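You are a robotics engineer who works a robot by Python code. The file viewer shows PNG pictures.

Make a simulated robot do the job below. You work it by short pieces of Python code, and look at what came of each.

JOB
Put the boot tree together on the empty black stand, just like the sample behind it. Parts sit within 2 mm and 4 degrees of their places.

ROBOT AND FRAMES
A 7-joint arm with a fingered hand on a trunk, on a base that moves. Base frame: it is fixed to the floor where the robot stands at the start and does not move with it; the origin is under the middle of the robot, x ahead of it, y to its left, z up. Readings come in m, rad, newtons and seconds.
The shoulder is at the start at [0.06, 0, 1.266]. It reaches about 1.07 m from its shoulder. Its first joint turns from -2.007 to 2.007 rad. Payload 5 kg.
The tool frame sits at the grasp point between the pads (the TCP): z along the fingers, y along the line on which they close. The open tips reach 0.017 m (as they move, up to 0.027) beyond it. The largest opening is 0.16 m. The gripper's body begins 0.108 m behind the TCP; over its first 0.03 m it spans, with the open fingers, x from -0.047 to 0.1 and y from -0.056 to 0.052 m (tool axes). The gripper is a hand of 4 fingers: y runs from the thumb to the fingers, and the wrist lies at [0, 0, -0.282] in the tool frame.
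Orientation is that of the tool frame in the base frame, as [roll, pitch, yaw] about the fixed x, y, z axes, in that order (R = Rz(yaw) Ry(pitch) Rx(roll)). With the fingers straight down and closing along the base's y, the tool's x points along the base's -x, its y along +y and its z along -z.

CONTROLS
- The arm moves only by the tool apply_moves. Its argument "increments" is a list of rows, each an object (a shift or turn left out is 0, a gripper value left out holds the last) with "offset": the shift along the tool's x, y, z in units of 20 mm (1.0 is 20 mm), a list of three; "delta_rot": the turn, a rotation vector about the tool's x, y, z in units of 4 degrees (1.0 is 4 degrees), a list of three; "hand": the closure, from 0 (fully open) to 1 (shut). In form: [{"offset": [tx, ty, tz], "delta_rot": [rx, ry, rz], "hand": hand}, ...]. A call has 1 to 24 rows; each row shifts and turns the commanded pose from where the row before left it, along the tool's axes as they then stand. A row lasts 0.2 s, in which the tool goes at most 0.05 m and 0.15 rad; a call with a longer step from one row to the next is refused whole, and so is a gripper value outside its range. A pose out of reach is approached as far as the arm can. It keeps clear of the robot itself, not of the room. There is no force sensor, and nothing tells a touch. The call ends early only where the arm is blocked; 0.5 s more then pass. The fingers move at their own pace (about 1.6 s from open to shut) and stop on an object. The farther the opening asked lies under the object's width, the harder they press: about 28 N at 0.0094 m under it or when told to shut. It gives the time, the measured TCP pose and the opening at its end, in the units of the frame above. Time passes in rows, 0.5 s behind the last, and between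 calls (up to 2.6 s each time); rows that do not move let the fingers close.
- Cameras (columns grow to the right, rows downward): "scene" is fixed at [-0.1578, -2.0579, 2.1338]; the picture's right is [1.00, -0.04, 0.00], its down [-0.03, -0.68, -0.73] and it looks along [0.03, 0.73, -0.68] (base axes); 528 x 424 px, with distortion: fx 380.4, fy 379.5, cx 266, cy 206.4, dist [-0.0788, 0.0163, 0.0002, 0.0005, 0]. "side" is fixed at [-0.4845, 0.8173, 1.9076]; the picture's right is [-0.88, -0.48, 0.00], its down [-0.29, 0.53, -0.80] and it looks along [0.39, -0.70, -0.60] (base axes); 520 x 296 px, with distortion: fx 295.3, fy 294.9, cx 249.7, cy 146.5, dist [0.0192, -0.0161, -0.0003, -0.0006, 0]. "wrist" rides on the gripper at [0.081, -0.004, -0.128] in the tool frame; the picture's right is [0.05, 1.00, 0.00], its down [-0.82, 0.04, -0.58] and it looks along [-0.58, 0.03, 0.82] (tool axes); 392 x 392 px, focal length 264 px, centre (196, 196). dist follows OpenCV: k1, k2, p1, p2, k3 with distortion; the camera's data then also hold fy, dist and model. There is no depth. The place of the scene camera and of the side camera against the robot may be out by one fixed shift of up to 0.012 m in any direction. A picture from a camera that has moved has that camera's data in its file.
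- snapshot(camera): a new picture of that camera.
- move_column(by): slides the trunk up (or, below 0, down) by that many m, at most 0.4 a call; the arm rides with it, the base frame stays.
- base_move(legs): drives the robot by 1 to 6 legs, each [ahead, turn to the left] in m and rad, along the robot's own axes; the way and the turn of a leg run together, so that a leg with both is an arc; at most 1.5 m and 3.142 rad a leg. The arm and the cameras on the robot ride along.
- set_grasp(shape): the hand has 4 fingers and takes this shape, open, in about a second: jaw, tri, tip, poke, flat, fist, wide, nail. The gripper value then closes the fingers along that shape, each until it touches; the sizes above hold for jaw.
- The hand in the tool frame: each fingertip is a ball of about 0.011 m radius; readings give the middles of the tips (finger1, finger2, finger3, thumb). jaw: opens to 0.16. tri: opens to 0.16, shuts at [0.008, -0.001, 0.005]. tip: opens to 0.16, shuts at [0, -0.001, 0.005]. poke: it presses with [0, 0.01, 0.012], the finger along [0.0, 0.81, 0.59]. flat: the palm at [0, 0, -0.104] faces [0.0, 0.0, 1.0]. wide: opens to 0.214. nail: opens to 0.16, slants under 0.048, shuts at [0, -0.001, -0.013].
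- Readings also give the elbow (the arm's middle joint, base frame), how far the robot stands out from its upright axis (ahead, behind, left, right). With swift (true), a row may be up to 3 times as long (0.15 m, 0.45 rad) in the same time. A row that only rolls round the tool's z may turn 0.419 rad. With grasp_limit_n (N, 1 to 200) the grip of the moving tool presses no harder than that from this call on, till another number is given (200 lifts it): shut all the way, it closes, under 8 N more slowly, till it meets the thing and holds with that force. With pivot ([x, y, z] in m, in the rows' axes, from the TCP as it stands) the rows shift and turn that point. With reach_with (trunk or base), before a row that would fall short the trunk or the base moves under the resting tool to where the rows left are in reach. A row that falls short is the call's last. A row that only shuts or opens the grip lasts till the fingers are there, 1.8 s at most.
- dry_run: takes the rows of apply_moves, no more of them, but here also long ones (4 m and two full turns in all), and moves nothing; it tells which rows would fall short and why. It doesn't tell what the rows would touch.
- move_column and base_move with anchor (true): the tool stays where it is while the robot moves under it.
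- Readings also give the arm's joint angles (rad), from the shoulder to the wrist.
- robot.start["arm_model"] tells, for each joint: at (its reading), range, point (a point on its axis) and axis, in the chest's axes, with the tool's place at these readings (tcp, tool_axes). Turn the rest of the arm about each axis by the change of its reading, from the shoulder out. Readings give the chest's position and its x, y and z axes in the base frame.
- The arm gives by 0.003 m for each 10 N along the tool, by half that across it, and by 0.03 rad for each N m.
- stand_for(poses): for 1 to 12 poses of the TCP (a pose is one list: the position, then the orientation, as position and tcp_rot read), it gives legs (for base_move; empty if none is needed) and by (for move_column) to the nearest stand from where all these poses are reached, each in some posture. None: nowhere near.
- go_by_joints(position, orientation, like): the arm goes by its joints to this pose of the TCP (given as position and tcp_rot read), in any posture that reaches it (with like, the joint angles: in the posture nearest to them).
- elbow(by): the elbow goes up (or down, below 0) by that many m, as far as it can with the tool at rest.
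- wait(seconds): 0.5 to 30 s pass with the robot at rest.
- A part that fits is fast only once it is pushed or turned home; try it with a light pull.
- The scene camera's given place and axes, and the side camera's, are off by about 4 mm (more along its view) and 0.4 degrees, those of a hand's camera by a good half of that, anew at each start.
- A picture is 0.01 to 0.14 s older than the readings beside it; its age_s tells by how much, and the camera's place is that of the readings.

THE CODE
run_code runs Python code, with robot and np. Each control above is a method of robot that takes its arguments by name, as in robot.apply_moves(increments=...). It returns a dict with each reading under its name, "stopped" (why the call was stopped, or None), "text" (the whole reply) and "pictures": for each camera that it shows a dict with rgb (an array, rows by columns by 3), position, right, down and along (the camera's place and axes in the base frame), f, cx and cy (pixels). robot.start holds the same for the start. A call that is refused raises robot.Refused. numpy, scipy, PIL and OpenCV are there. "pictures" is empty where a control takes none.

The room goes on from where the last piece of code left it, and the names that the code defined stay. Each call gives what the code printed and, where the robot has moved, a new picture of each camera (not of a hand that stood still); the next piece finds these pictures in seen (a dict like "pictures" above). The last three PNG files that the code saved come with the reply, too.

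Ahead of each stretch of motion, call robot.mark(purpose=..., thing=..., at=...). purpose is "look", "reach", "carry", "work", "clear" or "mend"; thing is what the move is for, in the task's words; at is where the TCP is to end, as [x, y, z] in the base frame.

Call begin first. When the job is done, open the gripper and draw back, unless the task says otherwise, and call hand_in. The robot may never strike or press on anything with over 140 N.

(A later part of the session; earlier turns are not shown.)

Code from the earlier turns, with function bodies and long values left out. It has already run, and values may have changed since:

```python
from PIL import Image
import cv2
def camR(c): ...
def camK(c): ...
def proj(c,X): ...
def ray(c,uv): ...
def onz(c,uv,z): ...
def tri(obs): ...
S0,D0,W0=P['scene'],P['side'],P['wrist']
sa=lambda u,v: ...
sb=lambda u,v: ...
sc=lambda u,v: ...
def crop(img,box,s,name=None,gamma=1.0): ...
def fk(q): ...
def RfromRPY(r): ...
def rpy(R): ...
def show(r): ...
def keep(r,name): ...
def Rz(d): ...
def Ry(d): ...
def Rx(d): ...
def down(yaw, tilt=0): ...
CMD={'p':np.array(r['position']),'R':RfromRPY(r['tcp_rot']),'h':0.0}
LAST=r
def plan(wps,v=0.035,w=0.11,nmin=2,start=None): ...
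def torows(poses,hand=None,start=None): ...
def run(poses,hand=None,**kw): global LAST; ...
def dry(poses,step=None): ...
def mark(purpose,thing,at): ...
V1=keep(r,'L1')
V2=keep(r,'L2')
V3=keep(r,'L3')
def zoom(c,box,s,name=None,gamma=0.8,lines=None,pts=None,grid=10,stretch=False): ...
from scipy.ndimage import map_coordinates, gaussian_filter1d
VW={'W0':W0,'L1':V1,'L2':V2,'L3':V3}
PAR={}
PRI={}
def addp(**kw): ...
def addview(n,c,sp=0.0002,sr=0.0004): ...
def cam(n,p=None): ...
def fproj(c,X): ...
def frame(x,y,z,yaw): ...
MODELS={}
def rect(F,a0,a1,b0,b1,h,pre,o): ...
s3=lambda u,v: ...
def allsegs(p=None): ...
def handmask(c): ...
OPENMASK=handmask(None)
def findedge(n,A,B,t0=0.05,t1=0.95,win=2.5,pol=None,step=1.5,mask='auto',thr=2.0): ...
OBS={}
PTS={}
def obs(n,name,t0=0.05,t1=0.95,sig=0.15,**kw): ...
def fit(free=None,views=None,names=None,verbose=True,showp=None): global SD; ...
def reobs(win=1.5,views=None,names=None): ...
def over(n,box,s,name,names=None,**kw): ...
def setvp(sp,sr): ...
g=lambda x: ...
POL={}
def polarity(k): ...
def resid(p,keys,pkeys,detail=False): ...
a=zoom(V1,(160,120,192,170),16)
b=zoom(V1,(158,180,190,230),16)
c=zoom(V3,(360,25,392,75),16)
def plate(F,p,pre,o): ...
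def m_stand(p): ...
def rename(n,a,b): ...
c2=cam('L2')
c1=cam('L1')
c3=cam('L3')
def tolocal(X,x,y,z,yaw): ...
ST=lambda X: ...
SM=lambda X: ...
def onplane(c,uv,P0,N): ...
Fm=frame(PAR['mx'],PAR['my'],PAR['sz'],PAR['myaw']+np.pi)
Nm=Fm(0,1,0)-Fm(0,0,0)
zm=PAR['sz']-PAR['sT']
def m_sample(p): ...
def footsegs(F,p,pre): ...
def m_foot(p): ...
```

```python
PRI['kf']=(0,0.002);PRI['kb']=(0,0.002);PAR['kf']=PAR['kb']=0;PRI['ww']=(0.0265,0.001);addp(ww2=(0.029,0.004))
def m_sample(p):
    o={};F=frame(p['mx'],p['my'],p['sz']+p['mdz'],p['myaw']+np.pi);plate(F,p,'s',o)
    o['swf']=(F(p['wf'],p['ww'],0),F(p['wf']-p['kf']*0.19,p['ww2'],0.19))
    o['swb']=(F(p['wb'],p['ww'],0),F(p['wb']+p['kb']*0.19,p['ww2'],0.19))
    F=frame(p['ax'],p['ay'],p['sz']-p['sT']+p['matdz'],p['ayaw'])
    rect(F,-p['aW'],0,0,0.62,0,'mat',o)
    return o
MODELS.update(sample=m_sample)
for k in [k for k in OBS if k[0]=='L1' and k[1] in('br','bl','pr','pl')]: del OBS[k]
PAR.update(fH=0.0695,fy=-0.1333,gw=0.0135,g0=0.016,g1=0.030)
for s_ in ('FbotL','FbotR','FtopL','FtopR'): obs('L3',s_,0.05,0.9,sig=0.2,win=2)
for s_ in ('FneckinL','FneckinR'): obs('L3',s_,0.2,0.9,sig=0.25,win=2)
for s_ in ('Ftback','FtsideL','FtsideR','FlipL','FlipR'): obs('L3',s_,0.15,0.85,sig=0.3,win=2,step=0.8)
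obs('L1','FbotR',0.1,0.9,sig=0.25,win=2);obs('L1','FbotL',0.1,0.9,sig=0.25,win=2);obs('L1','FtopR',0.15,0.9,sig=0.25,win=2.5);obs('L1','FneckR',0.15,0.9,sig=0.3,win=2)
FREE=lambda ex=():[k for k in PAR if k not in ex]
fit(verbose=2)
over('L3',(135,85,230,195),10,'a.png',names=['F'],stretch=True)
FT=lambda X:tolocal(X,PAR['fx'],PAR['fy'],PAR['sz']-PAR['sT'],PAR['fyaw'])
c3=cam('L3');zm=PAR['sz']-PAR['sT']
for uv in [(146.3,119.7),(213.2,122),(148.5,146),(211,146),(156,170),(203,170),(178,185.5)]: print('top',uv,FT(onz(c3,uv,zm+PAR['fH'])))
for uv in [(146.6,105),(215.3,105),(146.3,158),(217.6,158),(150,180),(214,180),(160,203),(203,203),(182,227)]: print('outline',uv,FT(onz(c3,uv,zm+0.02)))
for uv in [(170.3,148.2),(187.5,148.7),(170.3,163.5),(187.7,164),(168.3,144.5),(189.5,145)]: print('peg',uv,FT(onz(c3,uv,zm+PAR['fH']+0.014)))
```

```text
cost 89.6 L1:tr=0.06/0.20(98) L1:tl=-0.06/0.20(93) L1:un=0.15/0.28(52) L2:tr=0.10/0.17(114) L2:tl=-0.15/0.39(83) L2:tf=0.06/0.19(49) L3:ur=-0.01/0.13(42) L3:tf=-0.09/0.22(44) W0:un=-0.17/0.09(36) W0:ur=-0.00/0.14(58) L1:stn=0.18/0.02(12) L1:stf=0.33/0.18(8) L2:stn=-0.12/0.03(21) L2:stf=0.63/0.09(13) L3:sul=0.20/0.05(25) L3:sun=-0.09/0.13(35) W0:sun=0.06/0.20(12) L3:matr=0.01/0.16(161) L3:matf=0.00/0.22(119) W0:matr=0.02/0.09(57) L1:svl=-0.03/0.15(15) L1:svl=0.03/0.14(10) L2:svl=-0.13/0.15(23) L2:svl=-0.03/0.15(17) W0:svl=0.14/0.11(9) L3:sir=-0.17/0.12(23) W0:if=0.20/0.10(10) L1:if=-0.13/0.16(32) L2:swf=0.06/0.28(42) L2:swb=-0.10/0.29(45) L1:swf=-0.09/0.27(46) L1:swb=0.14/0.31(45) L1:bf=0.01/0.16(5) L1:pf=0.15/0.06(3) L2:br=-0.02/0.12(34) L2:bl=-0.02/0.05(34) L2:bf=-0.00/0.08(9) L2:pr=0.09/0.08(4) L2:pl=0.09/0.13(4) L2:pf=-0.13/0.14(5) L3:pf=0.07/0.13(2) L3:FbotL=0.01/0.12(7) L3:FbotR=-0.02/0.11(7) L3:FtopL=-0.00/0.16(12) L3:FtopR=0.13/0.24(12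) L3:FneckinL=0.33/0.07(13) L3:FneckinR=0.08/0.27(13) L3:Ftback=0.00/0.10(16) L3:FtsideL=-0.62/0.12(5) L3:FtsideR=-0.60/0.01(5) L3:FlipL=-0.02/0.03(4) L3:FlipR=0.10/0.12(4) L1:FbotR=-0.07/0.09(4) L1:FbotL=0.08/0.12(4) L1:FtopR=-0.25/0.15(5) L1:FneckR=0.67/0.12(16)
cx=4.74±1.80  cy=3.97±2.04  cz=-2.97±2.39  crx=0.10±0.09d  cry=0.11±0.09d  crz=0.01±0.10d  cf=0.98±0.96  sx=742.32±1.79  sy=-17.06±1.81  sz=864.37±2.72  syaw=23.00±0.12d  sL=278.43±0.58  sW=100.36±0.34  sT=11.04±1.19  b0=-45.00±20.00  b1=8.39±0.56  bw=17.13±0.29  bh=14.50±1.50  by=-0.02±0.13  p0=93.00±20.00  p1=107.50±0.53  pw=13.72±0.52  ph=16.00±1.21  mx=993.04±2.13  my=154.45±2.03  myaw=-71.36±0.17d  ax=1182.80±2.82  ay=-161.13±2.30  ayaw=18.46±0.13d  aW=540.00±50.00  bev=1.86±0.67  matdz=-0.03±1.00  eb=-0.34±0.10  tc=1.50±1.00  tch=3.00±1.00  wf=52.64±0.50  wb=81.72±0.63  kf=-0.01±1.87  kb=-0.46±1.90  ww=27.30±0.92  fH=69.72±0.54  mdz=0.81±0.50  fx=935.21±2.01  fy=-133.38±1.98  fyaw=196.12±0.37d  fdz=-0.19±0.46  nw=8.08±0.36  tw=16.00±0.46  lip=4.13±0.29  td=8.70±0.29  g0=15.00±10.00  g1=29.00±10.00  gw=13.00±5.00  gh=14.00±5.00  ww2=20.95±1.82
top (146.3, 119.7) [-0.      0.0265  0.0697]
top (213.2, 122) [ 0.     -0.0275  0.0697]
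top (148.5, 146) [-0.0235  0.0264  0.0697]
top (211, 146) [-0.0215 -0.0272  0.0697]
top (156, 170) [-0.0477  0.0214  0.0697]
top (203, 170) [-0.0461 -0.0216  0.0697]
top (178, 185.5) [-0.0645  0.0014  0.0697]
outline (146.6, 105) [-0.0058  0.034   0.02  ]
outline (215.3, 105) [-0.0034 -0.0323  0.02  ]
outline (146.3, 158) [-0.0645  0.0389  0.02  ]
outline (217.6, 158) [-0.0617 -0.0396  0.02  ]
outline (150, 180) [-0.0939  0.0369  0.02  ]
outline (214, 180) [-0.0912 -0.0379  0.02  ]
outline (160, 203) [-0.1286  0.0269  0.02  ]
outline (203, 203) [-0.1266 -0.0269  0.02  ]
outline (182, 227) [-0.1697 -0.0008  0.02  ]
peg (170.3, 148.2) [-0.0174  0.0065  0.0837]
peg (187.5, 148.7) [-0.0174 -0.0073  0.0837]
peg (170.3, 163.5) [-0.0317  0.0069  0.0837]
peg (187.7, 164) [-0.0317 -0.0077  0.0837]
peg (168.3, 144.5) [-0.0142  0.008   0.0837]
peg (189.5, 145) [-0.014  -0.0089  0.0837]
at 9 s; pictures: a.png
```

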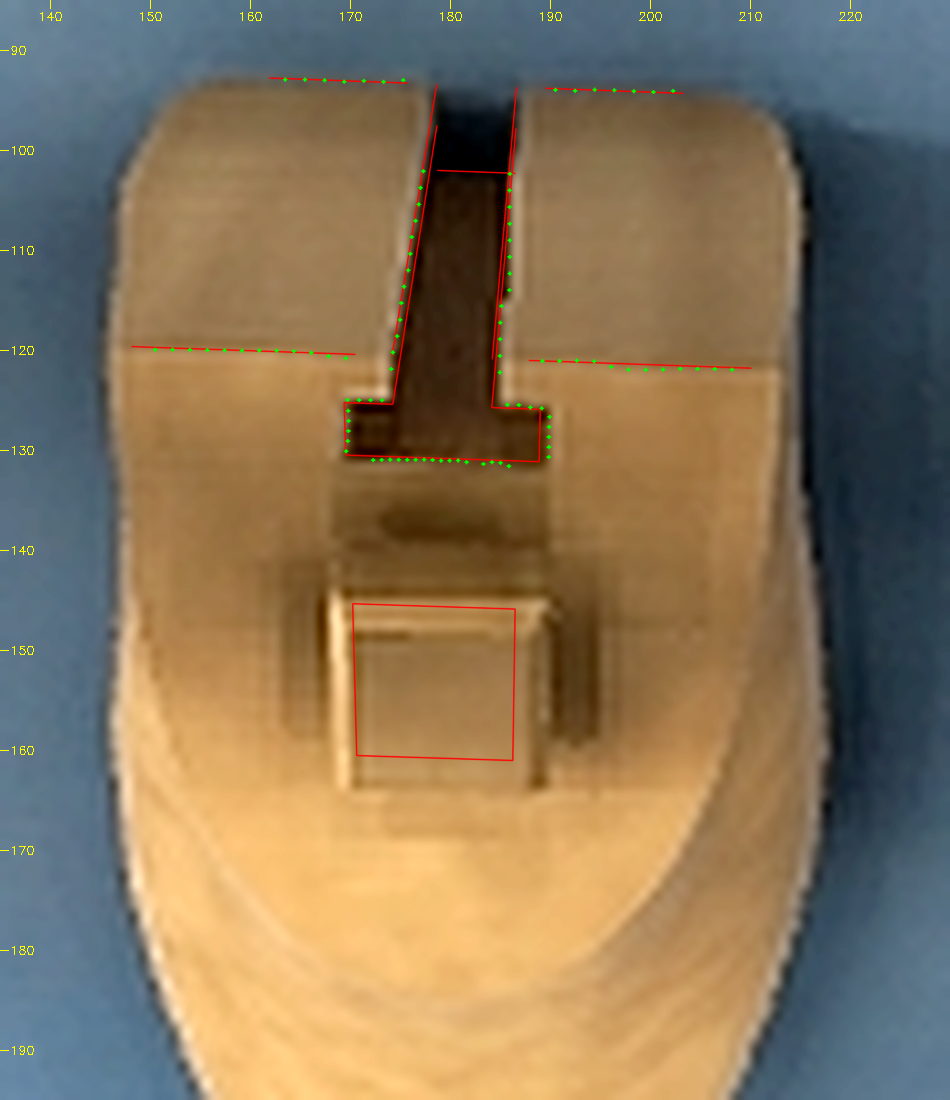

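```python
for k in [k for k in OBS if k[1] in('swf','swb')]: del OBS[k]
PRI['ww']=(0.027,0.0004);PAR['ww']=0.027
def m_sample(p):
    o={};F=frame(p['mx'],p['my'],p['sz']+p['mdz'],p['myaw']+np.pi);plate(F,p,'s',o)
    o['swf']=(F(p['wf'],p['ww']+0.001,0.06),F(p['wf'],p['ww']-0.0007,0.09))
    o['swb']=(F(p['wb'],p['ww']+0.001,0.06),F(p['wb'],p['ww']-0.0007,0.09))
    F=frame(p['ax'],p['ay'],p['sz']-p['sT']+p['matdz'],p['ayaw'])
    rect(F,-p['aW'],0,0,0.62,0,'mat',o)
    return o
MODELS.update(sample=m_sample)
for k in('kf','kb','ww2','tc','tch'): 
    if k not in('tc',): PAR.pop(k);PRI.pop(k)
for n_ in('L1','L2'):
    for s_ in('swf','swb'): obs(n_,s_,0,1,step=0.7)
del OBS[('L1','FneckR',0.15)]
fit()
def circ(c,X,r):
    v=X-c['position'];v/=np.linalg.norm(v);a=np.cross(v,[0,0,1]);a/=np.linalg.norm(a);b=np.cross(v,a)
    return np.array([X+r*(a*np.cos(t)+b*np.sin(t)) for t in np.linspace(0,2*np.pi,40)])
ft=np.array([[0.03,0.0905,0.006],[0,0.0905,0.006],[-0.03,0.0905,0.006],[0,-0.092,0.004]]);print(LAST['fingertips'])
TC=np.mean([c['R'].T@(c['position']-c['tcp']) for c in VW.values()],0);print(TC)
tcp=V3['position']-V3['R']@TC
ims=[]
for c in (V3,cam('L3')):
    L=[circ(c,tcp+V3['R']@f,0.011) for f in ft]
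    ims.append(np.hstack([zoom(c,(0,100,90,260),4,lines=L),zoom(c,(300,100,392,260),4,lines=L)]))
Image.fromarray(np.hstack(ims)).save('a.png')
Fm=frame(PAR['mx'],PAR['my'],PAR['sz'],PAR['myaw']+np.pi);Nm=Fm(0,1,0)-Fm(0,0,0)
for n_,uv in (('L2',(133.7,271.5)),('L3',(287.6,213.5)),('L1',(142.7,261))): print(SM(onplane(cam(n_),uv,Fm(0,0,0),Nm)))
```

```text
cost 68.7 L1:un=0.14/0.27(52) L2:tl=-0.17/0.39(83) L2:stf=0.59/0.09(13) L3:FneckinR=0.30/0.27(13) L3:FtsideL=-0.55/0.12(5) L3:FtsideR=-0.53/0.01(5)
cx=5.24±1.81  cy=3.79±2.05  cz=-3.46±2.40  crx=0.10±0.09d  cry=0.06±0.09d  crz=0.03±0.10d  cf=0.79±0.97  sx=741.76±1.80  sy=-17.13±1.81  sz=865.07±2.74  syaw=22.97±0.12d  sL=278.66±0.59  sW=100.43±0.34  sT=11.46±1.20  b0=-45.00±20.00  b1=8.38±0.56  bw=17.12±0.29  bh=14.11±1.52  by=-0.00±0.13  p0=93.00±20.00  p1=107.68±0.53  pw=13.72±0.52  ph=15.43±1.24  mx=992.24±2.16  my=154.16±2.04  myaw=-71.38±0.17d  ax=1182.08±2.84  ay=-161.01±2.30  ayaw=18.46±0.13d  aW=540.00±50.00  bev=2.29±0.69  matdz=-0.10±1.00  eb=-0.33±0.11  tc=1.50±1.00  wf=51.24±0.40  wb=80.03±0.49  ww=27.01±0.40  fH=69.71±0.54  mdz=0.91±0.50  fx=934.64±2.03  fy=-133.09±1.98  fyaw=196.04±0.37d  fdz=-0.27±0.46  nw=8.34±0.38  tw=16.01±0.46  lip=4.09±0.29  td=8.69±0.29  g0=15.00±10.00  g1=29.00±10.00  gw=13.00±5.00  gh=14.00±5.00
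[[0.0299, 0.0898, 0.0055], [-0.0002, 0.0894, 0.0061], [-0.0304, 0.0895, 0.0063], [0.0006, -0.0919, 0.0041]]
[ 0.0803 -0.0036 -0.1271]
[-0.1221  0.      0.0152]
[-0.1231  0.      0.0081]
[-0.1226 -0.      0.0133]
at 9 s; pictures: a.png
```

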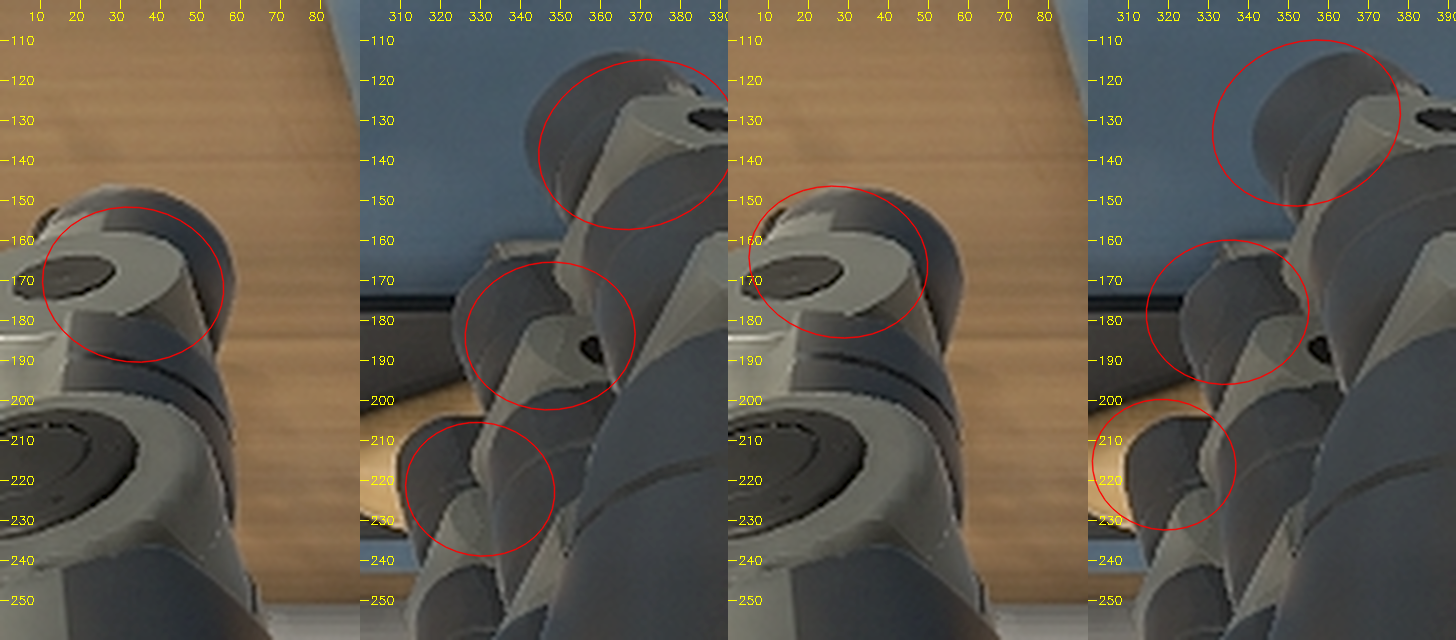

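```python
PRI['cx']=(0,0.0009);PRI['cy']=(0.0005,0.0012);PRI['cz']=(0,0.0015)
for a in 'xyz': PRI['W0_t'+a]=(0,0.0015);PRI['W0_r'+a]=(0,0.002)
fit()
for n in VW: print(n,np.round([PAR[f'{n}_t{a}']*1000 for a in 'xyz'],2),np.round([PAR[f'{n}_r{a}']*1000 for a in 'xyz'],2))
zm=PAR['sz']-PAR['sT'];print(zm)
Ff=frame(PAR['fx'],PAR['fy'],zm,PAR['fyaw']);fy_=np.degrees(PAR['fyaw'])-180;sy_=np.degrees(PAR['syaw'])
Fs=frame(PAR['sx'],PAR['sy'],PAR['sz'],PAR['syaw'])
G=(Ff(-0.052,0,0.030),down(fy_,0));Gp=(Ff(-0.048,0,0.085),down(fy_,0))
print(G[0])
up=(G[0]+[-0.01,0.005,0.09],down(fy_,0))
for sgn in (1,-1):
    ye=sy_+180*sgn
    wp=[Gp,G,up,(np.array([0.90,-0.06,1.0]),down(fy_+(ye-fy_)*0.3)),(np.array([0.81,-0.02,0.99]),down(fy_+(ye-fy_)*0.65)),(Fs(-0.002,0,0.08),down(ye)),(Fs(-0.002,0,0.03),down(ye))]
    dry(plan(wp))
```

```text
cost 61.9 L2:tl=-0.16/0.39(83) L2:stf=0.60/0.08(13) L3:FneckinR=0.29/0.26(13) L3:FtsideL=-0.52/0.12(5) L3:FtsideR=-0.50/0.01(5)
cx=0.60±0.87  cy=0.99±1.16  cz=-1.13±1.43  crx=0.03±0.11d  cry=0.05±0.11d  crz=0.11±0.12d  cf=0.53±0.97  sx=743.18±1.29  sy=-21.62±1.15  sz=862.82±1.70  syaw=22.89±0.14d  sL=277.64±0.66  sW=100.01±0.34  sT=11.44±1.22  b0=-45.00±20.00  b1=8.40±0.56  bw=17.05±0.29  bh=13.92±1.52  by=-0.01±0.13  p0=93.00±20.00  p1=107.28±0.54  pw=13.66±0.52  ph=15.41±1.24  mx=993.02±1.71  my=148.80±1.56  myaw=-71.51±0.20d  ax=1181.72±2.45  ay=-165.50±1.60  ayaw=18.34±0.16d  aW=540.00±50.00  bev=2.23±0.69  matdz=-0.07±1.00  eb=-0.33±0.11  tc=1.50±1.00  wf=50.96±0.41  wb=79.67±0.50  ww=27.00±0.40  fH=69.29±0.56  mdz=1.08±0.54  fx=935.17±1.44  fy=-137.40±1.18  fyaw=195.93±0.38d  fdz=-0.26±0.46  nw=8.31±0.38  tw=15.95±0.46  lip=4.07±0.29  td=8.65±0.29  g0=15.00±10.00  g1=29.00±10.00  gw=13.00±5.00  gh=14.00±5.00
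W0 [1.42 2.23 3.62] [ 1.53 -0.36  0.84]
L1 [ 0.34 -0.57 -0.93] [ 0.46 -0.17 -0.08]
L2 [-0.45  0.27  0.68] [-0.41 -0.65 -0.77]
L3 [ 0.14  0.13 -0.28] [-0.41  0.95  0.72]
0.8513759437213128
[ 0.9852 -0.1231  0.8814]
would fall short: row 11, 12, 13, 14, 15, 16, 17, 18, 19, 20 (row 11: joint 7 at its end (1 is at the shoulder); short by 0.014 m and 0.14 rad; another posture of the arm reaches the last pose; with reach_with the robot looks for a place from which the rows are in reach)
fingertips at the last pose, as now bent (base frame): [[0.803, -0.093, 0.887], [0.775, -0.105, 0.887], [0.748, -0.117, 0.887], [0.704, 0.063, 0.889]]
every row is in reach
fingertips at the last pose, as now bent (base frame): [[0.803, -0.093, 0.887], [0.775, -0.105, 0.887], [0.748, -0.117, 0.887], [0.704, 0.062, 0.889]]
at 9 s; pictures: scene, wrist, side
```

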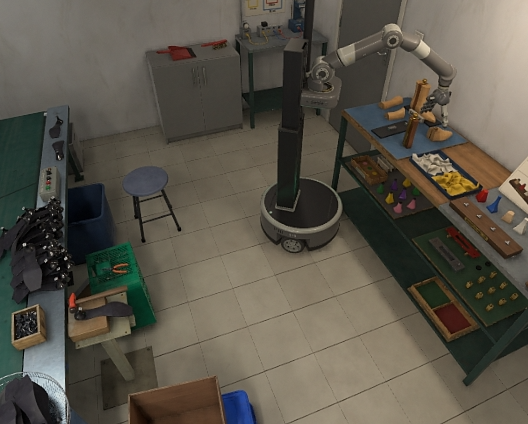

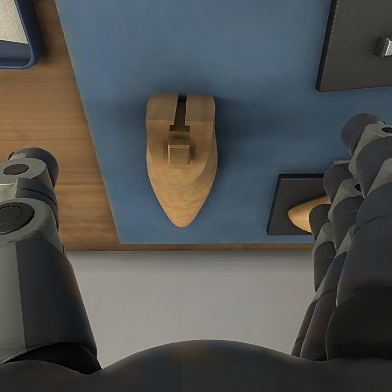

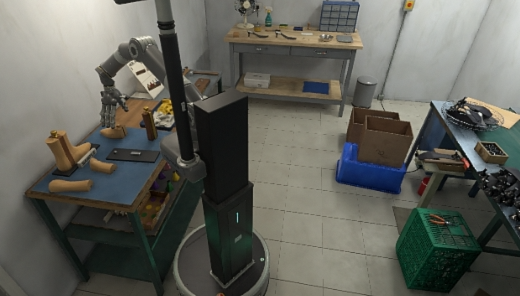

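```python
CMD['p']=CMD['p']+np.array([-0.0024,0.0002,0.0])
def snap(n,r=None,sp=0.0005,sr=0.001):
    r=r or LAST
    c=dict(robot.snapshot(camera='wrist')['pictures']['wrist']);c['tcp']=np.array(r['position']);c['R']=RfromRPY(r['tcp_rot']);c['name']=n
    c['cmd']=(CMD['p'].copy(),CMD['R'].copy());c['tips']=np.array(r['fingertips']);c['mask']=None
    addview(n,c,sp,sr);return c
ps=plan([(Ff(-0.046,0,0.095),down(fy_,0.5)),G],v=0.028)
mark('reach','foot of the boot tree',G[0])
r=run(ps,hand=list(np.minimum(0.27,np.linspace(0.08,0.6,len(ps)))))
c=snap('G1');print(r['fingertips'])
over('G1',(0,0,392,392),3,'a.png',names=['F']);
```

```text
t 10.6 pos [0.9868, -0.1224, 0.8812] err mm [ 1.6  0.7 -0.2] deg [-0.1  -0.21  0.03] open 0.1175 q [-0.157, 1.323, 0.108, 0.77, -0.463, 1.234, -2.248] chest z 1.2668
[[0.0293, 0.0687, 0.0067], [0.0001, 0.0682, 0.0066], [-0.0312, 0.068, 0.0071], [0.0001, -0.0724, 0.0043]]
at 11 s; pictures: scene, wrist, side, a.png
```

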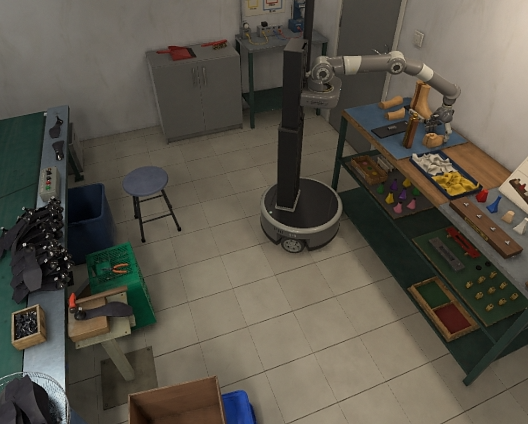

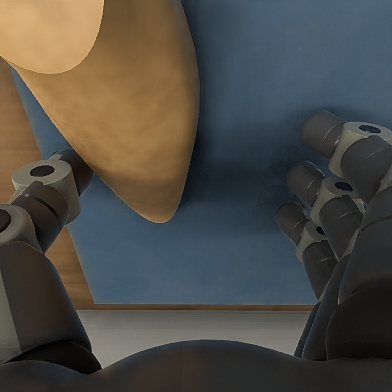

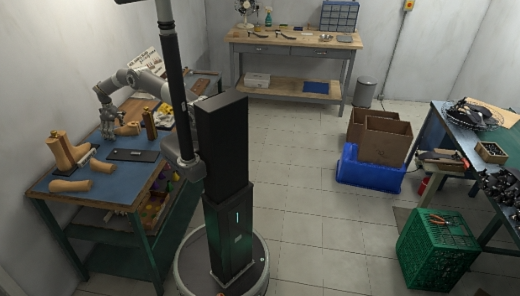

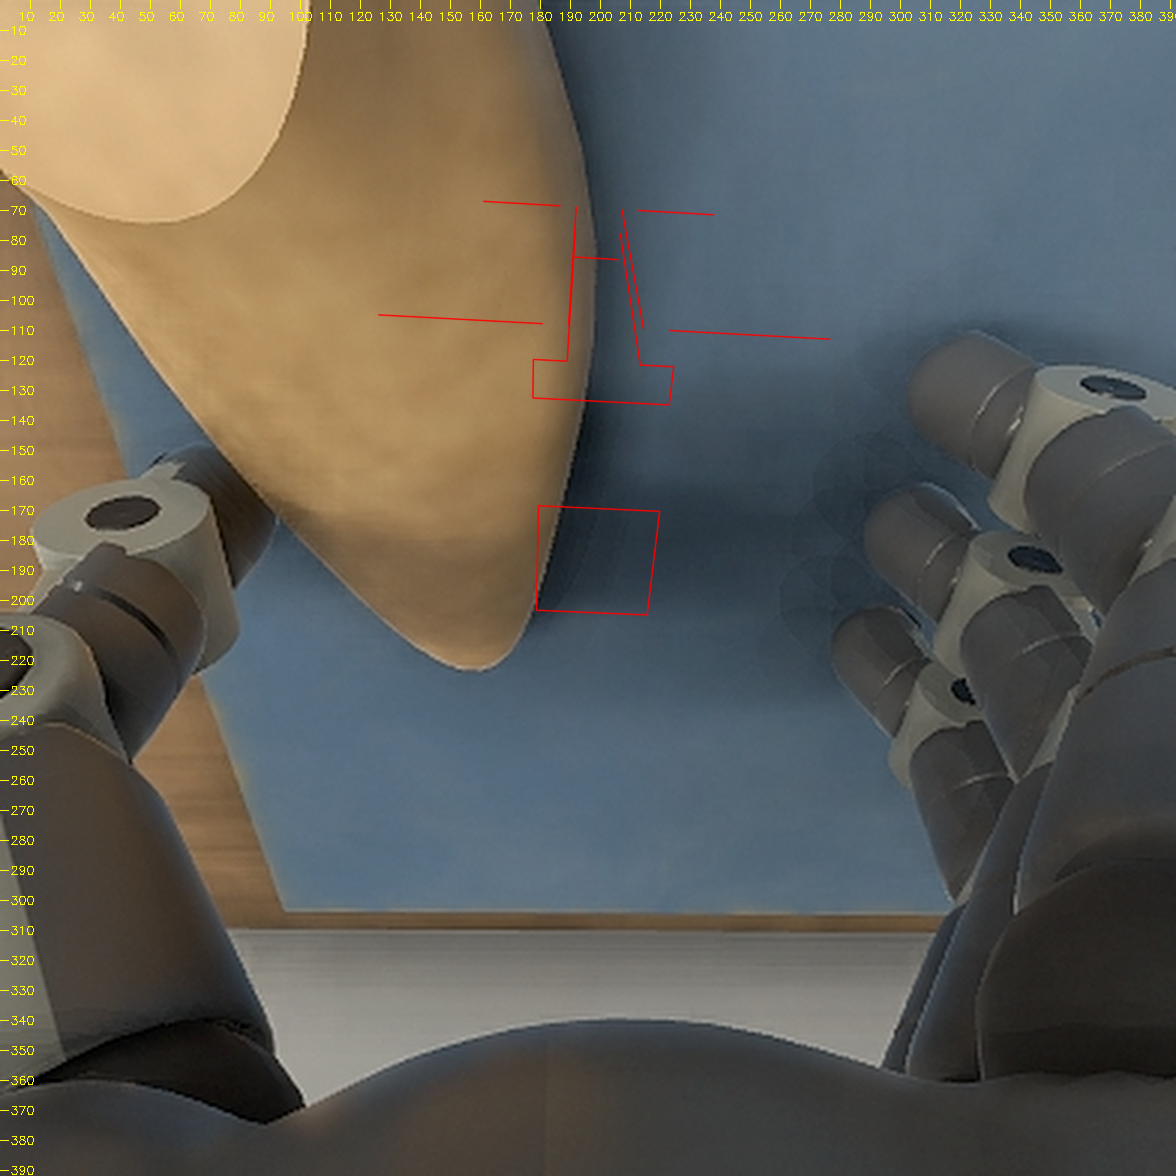

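```python
S1,D1=seen['scene'],seen['side']
a=crop(S0['rgb'],(400,85,470,155),8,gamma=0.8);b=crop(S1['rgb'],(400,85,470,155),8,gamma=0.8)
c_=crop(D0['rgb'],(85,85,155,155),8,gamma=0.8);d=crop(D1['rgb'],(85,85,155,155),8,gamma=0.8)
Image.fromarray(np.vstack([np.hstack([a,b]),np.hstack([c_,d])])).save('a.png')
for p_,R_ in ps: print(p_)
cg=cam('G1')
print(onz(cg,(158,223),zm+0.015),onz(cg,(52,74),zm+0.0693),onz(cg,(199,85),zm+0.02),onz(cg,(102,5),zm+0.0693))
print(Ff(-0.17,0,0.015),Ff(-0.0645,0,0.07))
print(r['text'])
```

```text
[ 0.9412 -0.1248  0.9941]
[ 0.9581 -0.1248  0.9803]
[ 0.9745 -0.1248  0.9599]
[ 0.9809 -0.1247  0.9374]
[ 0.9839 -0.1241  0.9121]
[ 0.985  -0.1235  0.8915]
[ 0.9852 -0.1231  0.8814]
[ 1.0367 -0.1332  0.8664] [ 0.94   -0.1846  0.9207] [ 0.9387 -0.1368  0.8714] [ 0.9176 -0.1723  0.9207]
[ 1.0986 -0.0907  0.8664] [ 0.9972 -0.1197  0.9214]
t: 10.6
position: [0.9868, -0.1224, 0.8812]
tcp_rot: [-3.139, 0.003, -2.863]
opening: 0.1175
shape: jaw
fingertips: [[0.0293, 0.0687, 0.0067], [0.0001, 0.0682, 0.0066], [-0.0312, 0.068, 0.0071], [0.0001, -0.0724, 0.0043]]
joint angles: [-0.157, 1.323, 0.108, 0.77, -0.463, 1.234, -2.248]
elbow: [0.6241, -0.0956, 1.3239]
joints allow a turn about the tool's z of: [5.76, -0.873]
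trunk travel left (down, up): [-0.875, 0.115]
robot x, y, heading: [0.1868, -0.0269, -0.301]
stands out: [0.858, 0.302, 0.345, 0.345]
chest position: [0.1863, -0.0277, 1.2668]
chest axes: [[0.9551, -0.2964, 0.0], [0.2964, 0.9551, 0.0001], [0.0, -0.0001, 1.0]]
at 11 s; pictures: a.png
```

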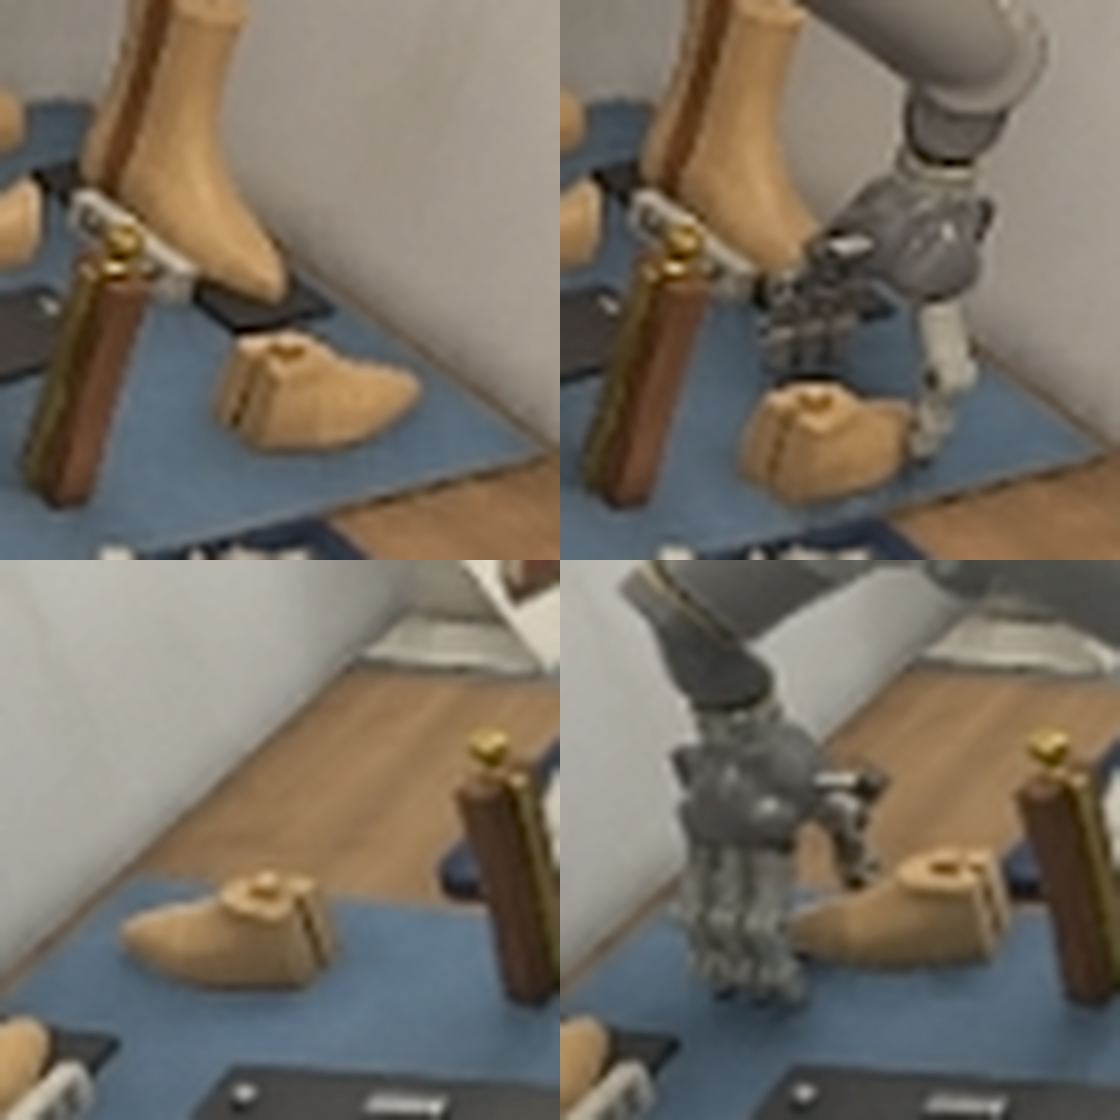

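```python
F2=frame(0.8866,-0.213,zm,np.radians(208))
Gp=(F2(-0.052,0,0.105),down(28,0))
ps=plan([(CMD['p']+[0.0,-0.008,0.03],down(fy_+1)),Gp],v=0.028)
mark('mend','foot of the boot tree',Gp[0])
r=run(ps,hand=0.17)
c=snap('G2');print(r['fingertips'])
addp(f2x=(0.8866,.02),f2y=(-0.213,.02),f2yaw=(np.radians(208),.2))
def m_foot(p):
    o=footsegs(frame(p['fx'],p['fy'],p['sz']-p['sT']+p['fdz'],p['fyaw']),p,'F')
    o.update(footsegs(frame(p['f2x'],p['f2y'],p['sz']-p['sT']+p['fdz'],p['f2yaw']),p,'G'));return o
MODELS['foot']=m_foot
over('G2',(0,0,392,392),3,'a.png',names=['G','mat']);
```

```text
t 12.6 pos [0.9328, -0.1883, 0.9566] err mm [0.3 0.3 0.2] deg [ 0.01 -0.06  0.34] open 0.1331 q [-0.01, 1.056, 0.162, 1.11, -0.483, 1.157, -2.499] chest z 1.2668
[[0.0306, 0.0768, 0.0069], [0.0006, 0.0761, 0.0073], [-0.0298, 0.0757, 0.0068], [-0.0002, -0.0793, 0.0047]]
at 13 s; pictures: scene, wrist, side, a.png
```

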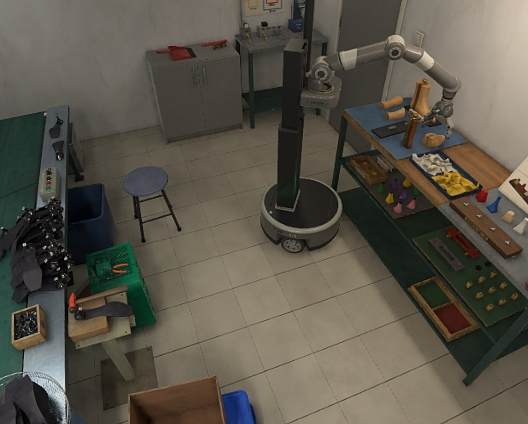

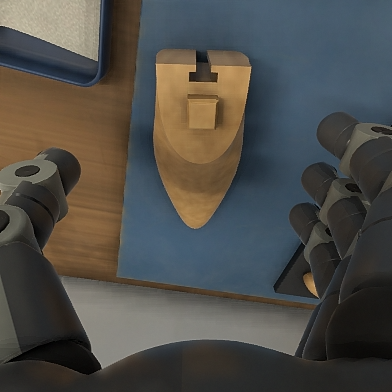

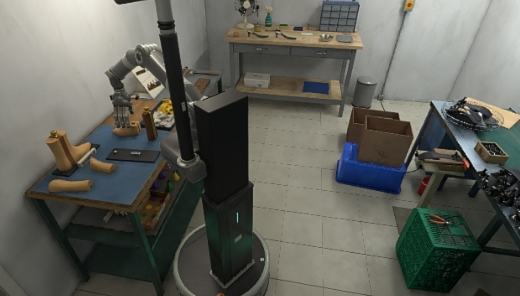

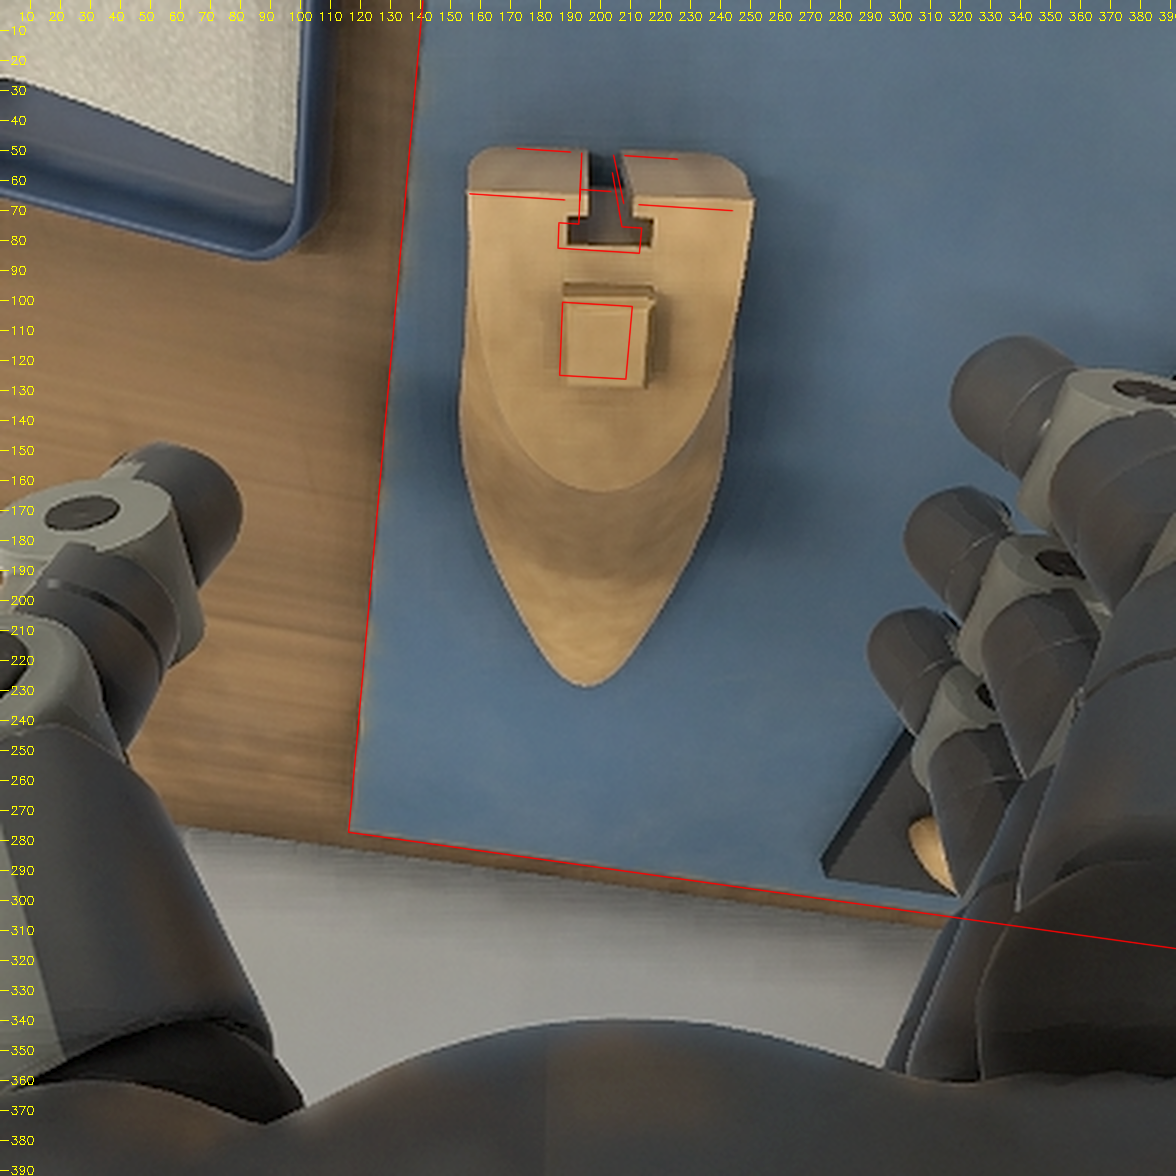

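```python
def setpt(n,name,uv,sig=0.4): PTS[(n,name)]=(np.array(uv,float),sig)
addp(toeL=(0.17,0.01),toeH=(0.016,0.004),toeY=(0,0.0005),fr=(0.064,0.01))
_fs=footsegs
def footsegs(F,p,pre):
    o=_fs(F,p,pre);o[pre+'toe']=F(-p['toeL'],p['toeY'],p['toeH']);o[pre+'front']=(F(-p['fr'],-0.004,p['fH']),F(-p['fr'],0.004,p['fH']));return o
PAR['f2y']+=0.0016;PAR['f2x']-=0.0016;PAR['f2yaw']-=np.radians(0.7)
PAR.update(g0=0.0172,g1=0.0317,gw=0.0142)
VW['G2']['mask']=cv2.dilate(OPENMASK,np.ones((1,50),np.uint8))
obs('G2','matr',0.3,0.98,win=3);obs('G2','matf',0.02,0.4,win=3)
VW['G1']['mask']=cv2.dilate(OPENMASK,np.ones((1,10),np.uint8));obs('G1','matf',0.02,0.3,win=3)
for s_ in ('GbotL','GbotR','GtopL','GtopR'): obs('G2',s_,0.05,0.9,sig=0.2,win=3)
for s_ in ('Gtback','GtsideL','GtsideR','GlipL','GlipR'): obs('G2',s_,0.15,0.85,sig=0.3,win=3,step=0.8)
setpt('G2','Gtoe',(195.5,228.8),0.6);setpt('L3','Ftoe',(182,227.3),0.6)
fit();reobs(views=['G2']);fit()
over('G2',(145,40,265,180),8,'a.png',names=['G'],stretch=True);zoom(VW['G2'],(175,55,235,140),12,'b.png',stretch=True);
```

```text
cost 72.3 L2:tl=-0.17/0.39(83) L1:stf=0.29/0.18(8) L2:stf=0.70/0.09(13) L3:FneckinR=0.29/0.26(13) L3:FtsideL=-0.61/0.12(5) L3:FtsideR=-0.37/0.01(5) G2:matr=0.01/0.32(173)
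cx=0.69±0.86  cy=0.85±1.13  cz=-1.45±1.39  crx=0.12±0.09d  cry=0.06±0.10d  crz=0.14±0.11d  cf=0.46±0.96  sx=742.30±1.17  sy=-21.79±1.08  sz=863.01±1.65  syaw=22.88±0.13d  sL=277.43±0.61  sW=100.01±0.32  sT=11.92±1.17  b0=-45.00±20.00  b1=8.41±0.55  bw=16.99±0.28  bh=13.54±1.50  by=-0.02±0.13  p0=93.00±20.00  p1=107.21±0.53  pw=13.56±0.52  ph=14.97±1.21  mx=991.92±1.47  my=148.30±1.41  myaw=-71.54±0.18d  ax=1180.36±1.96  ay=-165.94±1.39  ayaw=18.30±0.14d  aW=540.00±50.00  bev=2.52±0.65  matdz=-0.49±0.92  eb=-0.28±0.10  tc=1.50±1.00  wf=50.82±0.38  wb=79.65±0.47  ww=26.99±0.40  fH=69.44±0.53  mdz=0.83±0.50  fx=934.10±1.25  fy=-137.51±1.10  fyaw=196.04±0.27d  fdz=-0.27±0.45  nw=8.38±0.37  tw=16.19±0.28  lip=3.95±0.17  td=8.82±0.15  g0=15.00±10.00  g1=29.00±10.00  gw=13.00±5.00  gh=14.00±5.00  f2x=884.07±1.19  f2y=-212.46±1.06  f2yaw=209.65±0.22d  toeL=172.81±3.53  toeH=16.40±3.61  toeY=-0.16±0.42  fr=64.00±10.00
cost 72.8 L2:tl=-0.17/0.39(83) L1:stf=0.30/0.18(8) L2:stf=0.70/0.09(13) L3:FneckinR=0.29/0.26(13) L3:FtsideL=-0.63/0.12(5) L3:FtsideR=-0.35/0.01(5) G2:matr=0.01/0.31(172)
cx=0.69±0.86  cy=0.85±1.13  cz=-1.45±1.39  crx=0.12±0.09d  cry=0.06±0.10d  crz=0.14±0.11d  cf=0.45±0.96  sx=742.29±1.17  sy=-21.79±1.08  sz=863.02±1.65  syaw=22.88±0.13d  sL=277.42±0.61  sW=100.01±0.32  sT=11.92±1.17  b0=-45.00±20.00  b1=8.41±0.55  bw=16.98±0.28  bh=13.54±1.50  by=-0.02±0.13  p0=93.00±20.00  p1=107.21±0.53  pw=13.56±0.52  ph=14.97±1.21  mx=991.90±1.47  my=148.31±1.41  myaw=-71.54±0.18d  ax=1180.33±1.96  ay=-165.93±1.39  ayaw=18.30±0.14d  aW=540.00±50.00  bev=2.52±0.65  matdz=-0.48±0.92  eb=-0.28±0.10  tc=1.50±1.00  wf=50.81±0.38  wb=79.65±0.47  ww=26.99±0.40  fH=69.43±0.53  mdz=0.82±0.50  fx=934.09±1.25  fy=-137.50±1.10  fyaw=196.04±0.27d  fdz=-0.27±0.45  nw=8.38±0.37  tw=16.22±0.28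  lip=3.96±0.17  td=8.83±0.15  g0=15.00±10.00  g1=29.00±10.00  gw=13.00±5.00  gh=14.00±5.00  f2x=884.05±1.19  f2y=-212.46±1.05  f2yaw=209.68±0.22d  toeL=172.87±3.53  toeH=16.33±3.61  toeY=-0.13±0.42  fr=64.00±10.00
at 13 s; pictures: a.png, b.png
```

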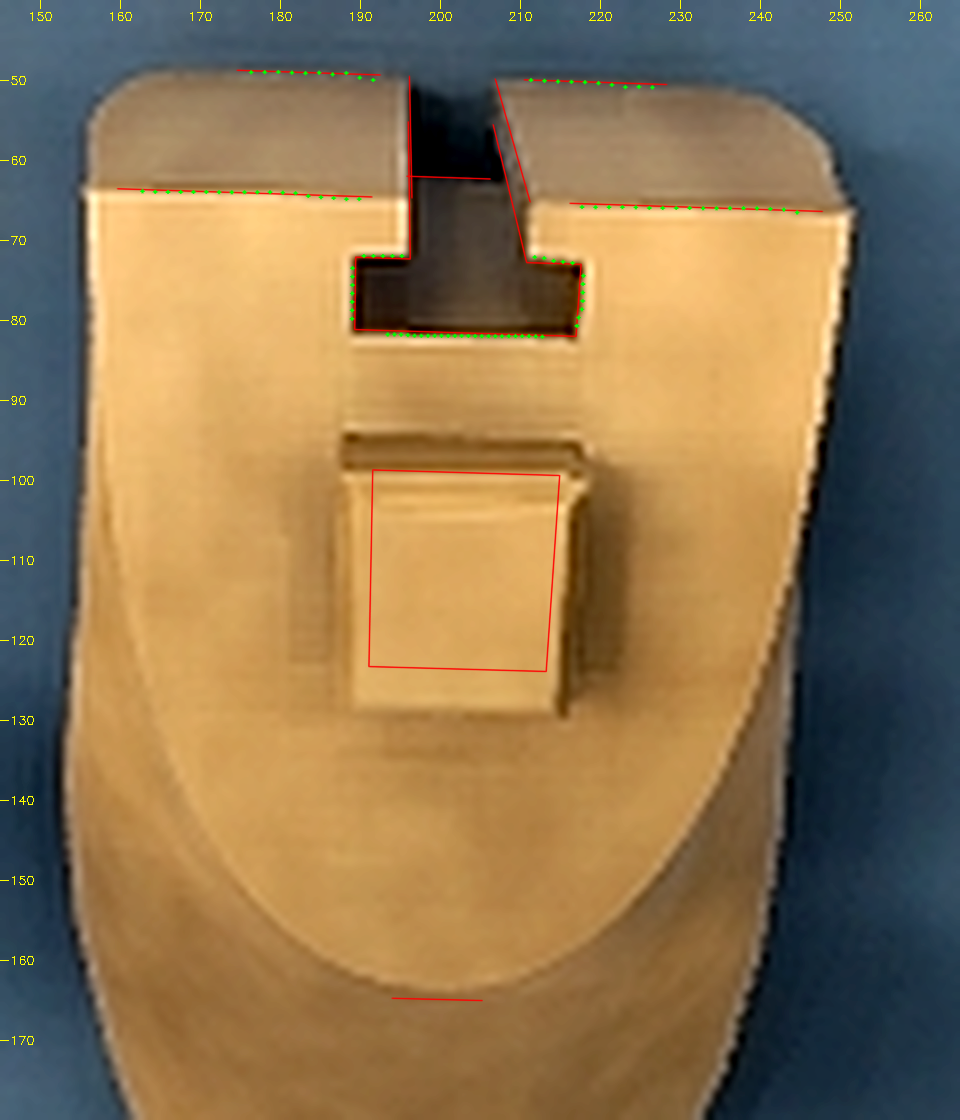

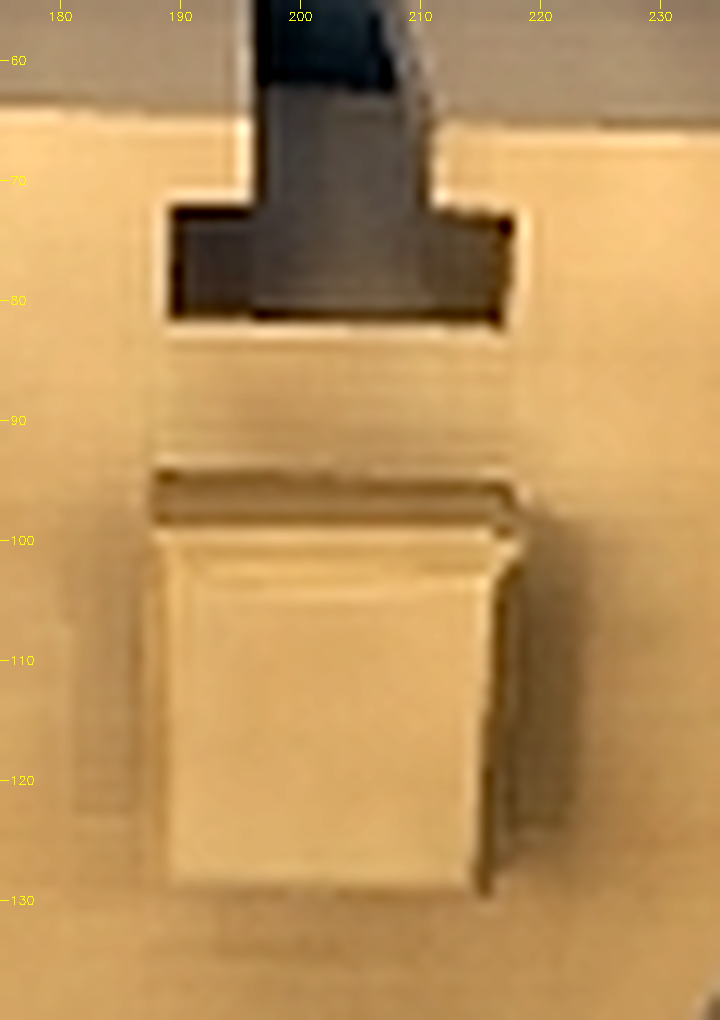

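```python
addp(gb=(0.017,0.005))
_fs2=footsegs
def footsegs(F,p,pre):
    o=_fs2(F,p,pre);H=p['fH']
    o[pre+'Pn']=F(-p['g0'],0,H+p['gh']);o[pre+'Pf']=F(-p['g1'],0,H+p['gh']);o[pre+'Pb']=F(-p['gb'],0,H);return o
setpt('G2','GPn',(203,103.3));setpt('G2','GPf',(201.8,129.2));setpt('G2','GPb',(202.8,94.8));setpt('L3','FPn',(179,148.4));setpt('L3','FPf',(179,163.8))
obs('G2','Gfront',0,1,win=3,step=0.7,sig=0.3);obs('L3','Ffront',0,1,win=3,step=0.7,sig=0.4,thr=0.5)
fit(showp=['g0','g1','gh','gb','fr','fH','f2x','f2y','f2yaw','sz','sT'])
zm=PAR['sz']-PAR['sT']
F2=frame(PAR['f2x'],PAR['f2y'],zm,PAR['f2yaw']);fy_=np.degrees(PAR['f2yaw'])-180
G=(F2(-0.052,0,0.030),down(fy_,0))
ps=plan([G],v=0.025)
mark('reach','foot of the boot tree',G[0])
r=run(ps,hand=[0.22,0.28,0.3,0.3,0.3,0.3][:len(ps)])
c=snap('G3');print(r['fingertips'])
over('G3',(0,0,392,392),3,'a.png',names=['G','mat']);
```

```text
cost 91.4 L2:tl=-0.17/0.39(83) L1:stf=0.29/0.18(8) L2:stf=0.71/0.09(13) L3:FneckinL=0.33/0.08(13) L3:FneckinR=0.34/0.26(13) L3:FtsideL=-0.57/0.12(5) G2:matr=0.01/0.31(172) G2:Gfront=0.19/0.30(14) L3:Ffront=-0.58/1.82(10)
sz=862.88±1.64  sT=11.94±1.17  fH=69.48±0.53  g0=17.95±0.52  g1=33.02±0.66  gh=12.22±1.30  f2x=883.98±1.19  f2y=-212.37±1.05  f2yaw=209.68±0.21d  fr=63.31±0.40  gb=16.30±0.26
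t 14.2 pos [0.93, -0.1872, 0.8825] err mm [ 0.8 -0.6  1.6] deg [-0.06  0.17  0.09] open 0.1093 q [-0.01, 1.176, 0.168, 1.084, -0.48, 1.051, -2.473] chest z 1.2668
[[0.0293, 0.0655, 0.0053], [0.0006, 0.0651, 0.0055], [-0.0294, 0.0645, 0.0061], [0.0, -0.0672, 0.005]]
at 14 s; pictures: scene, wrist, side, a.png
```

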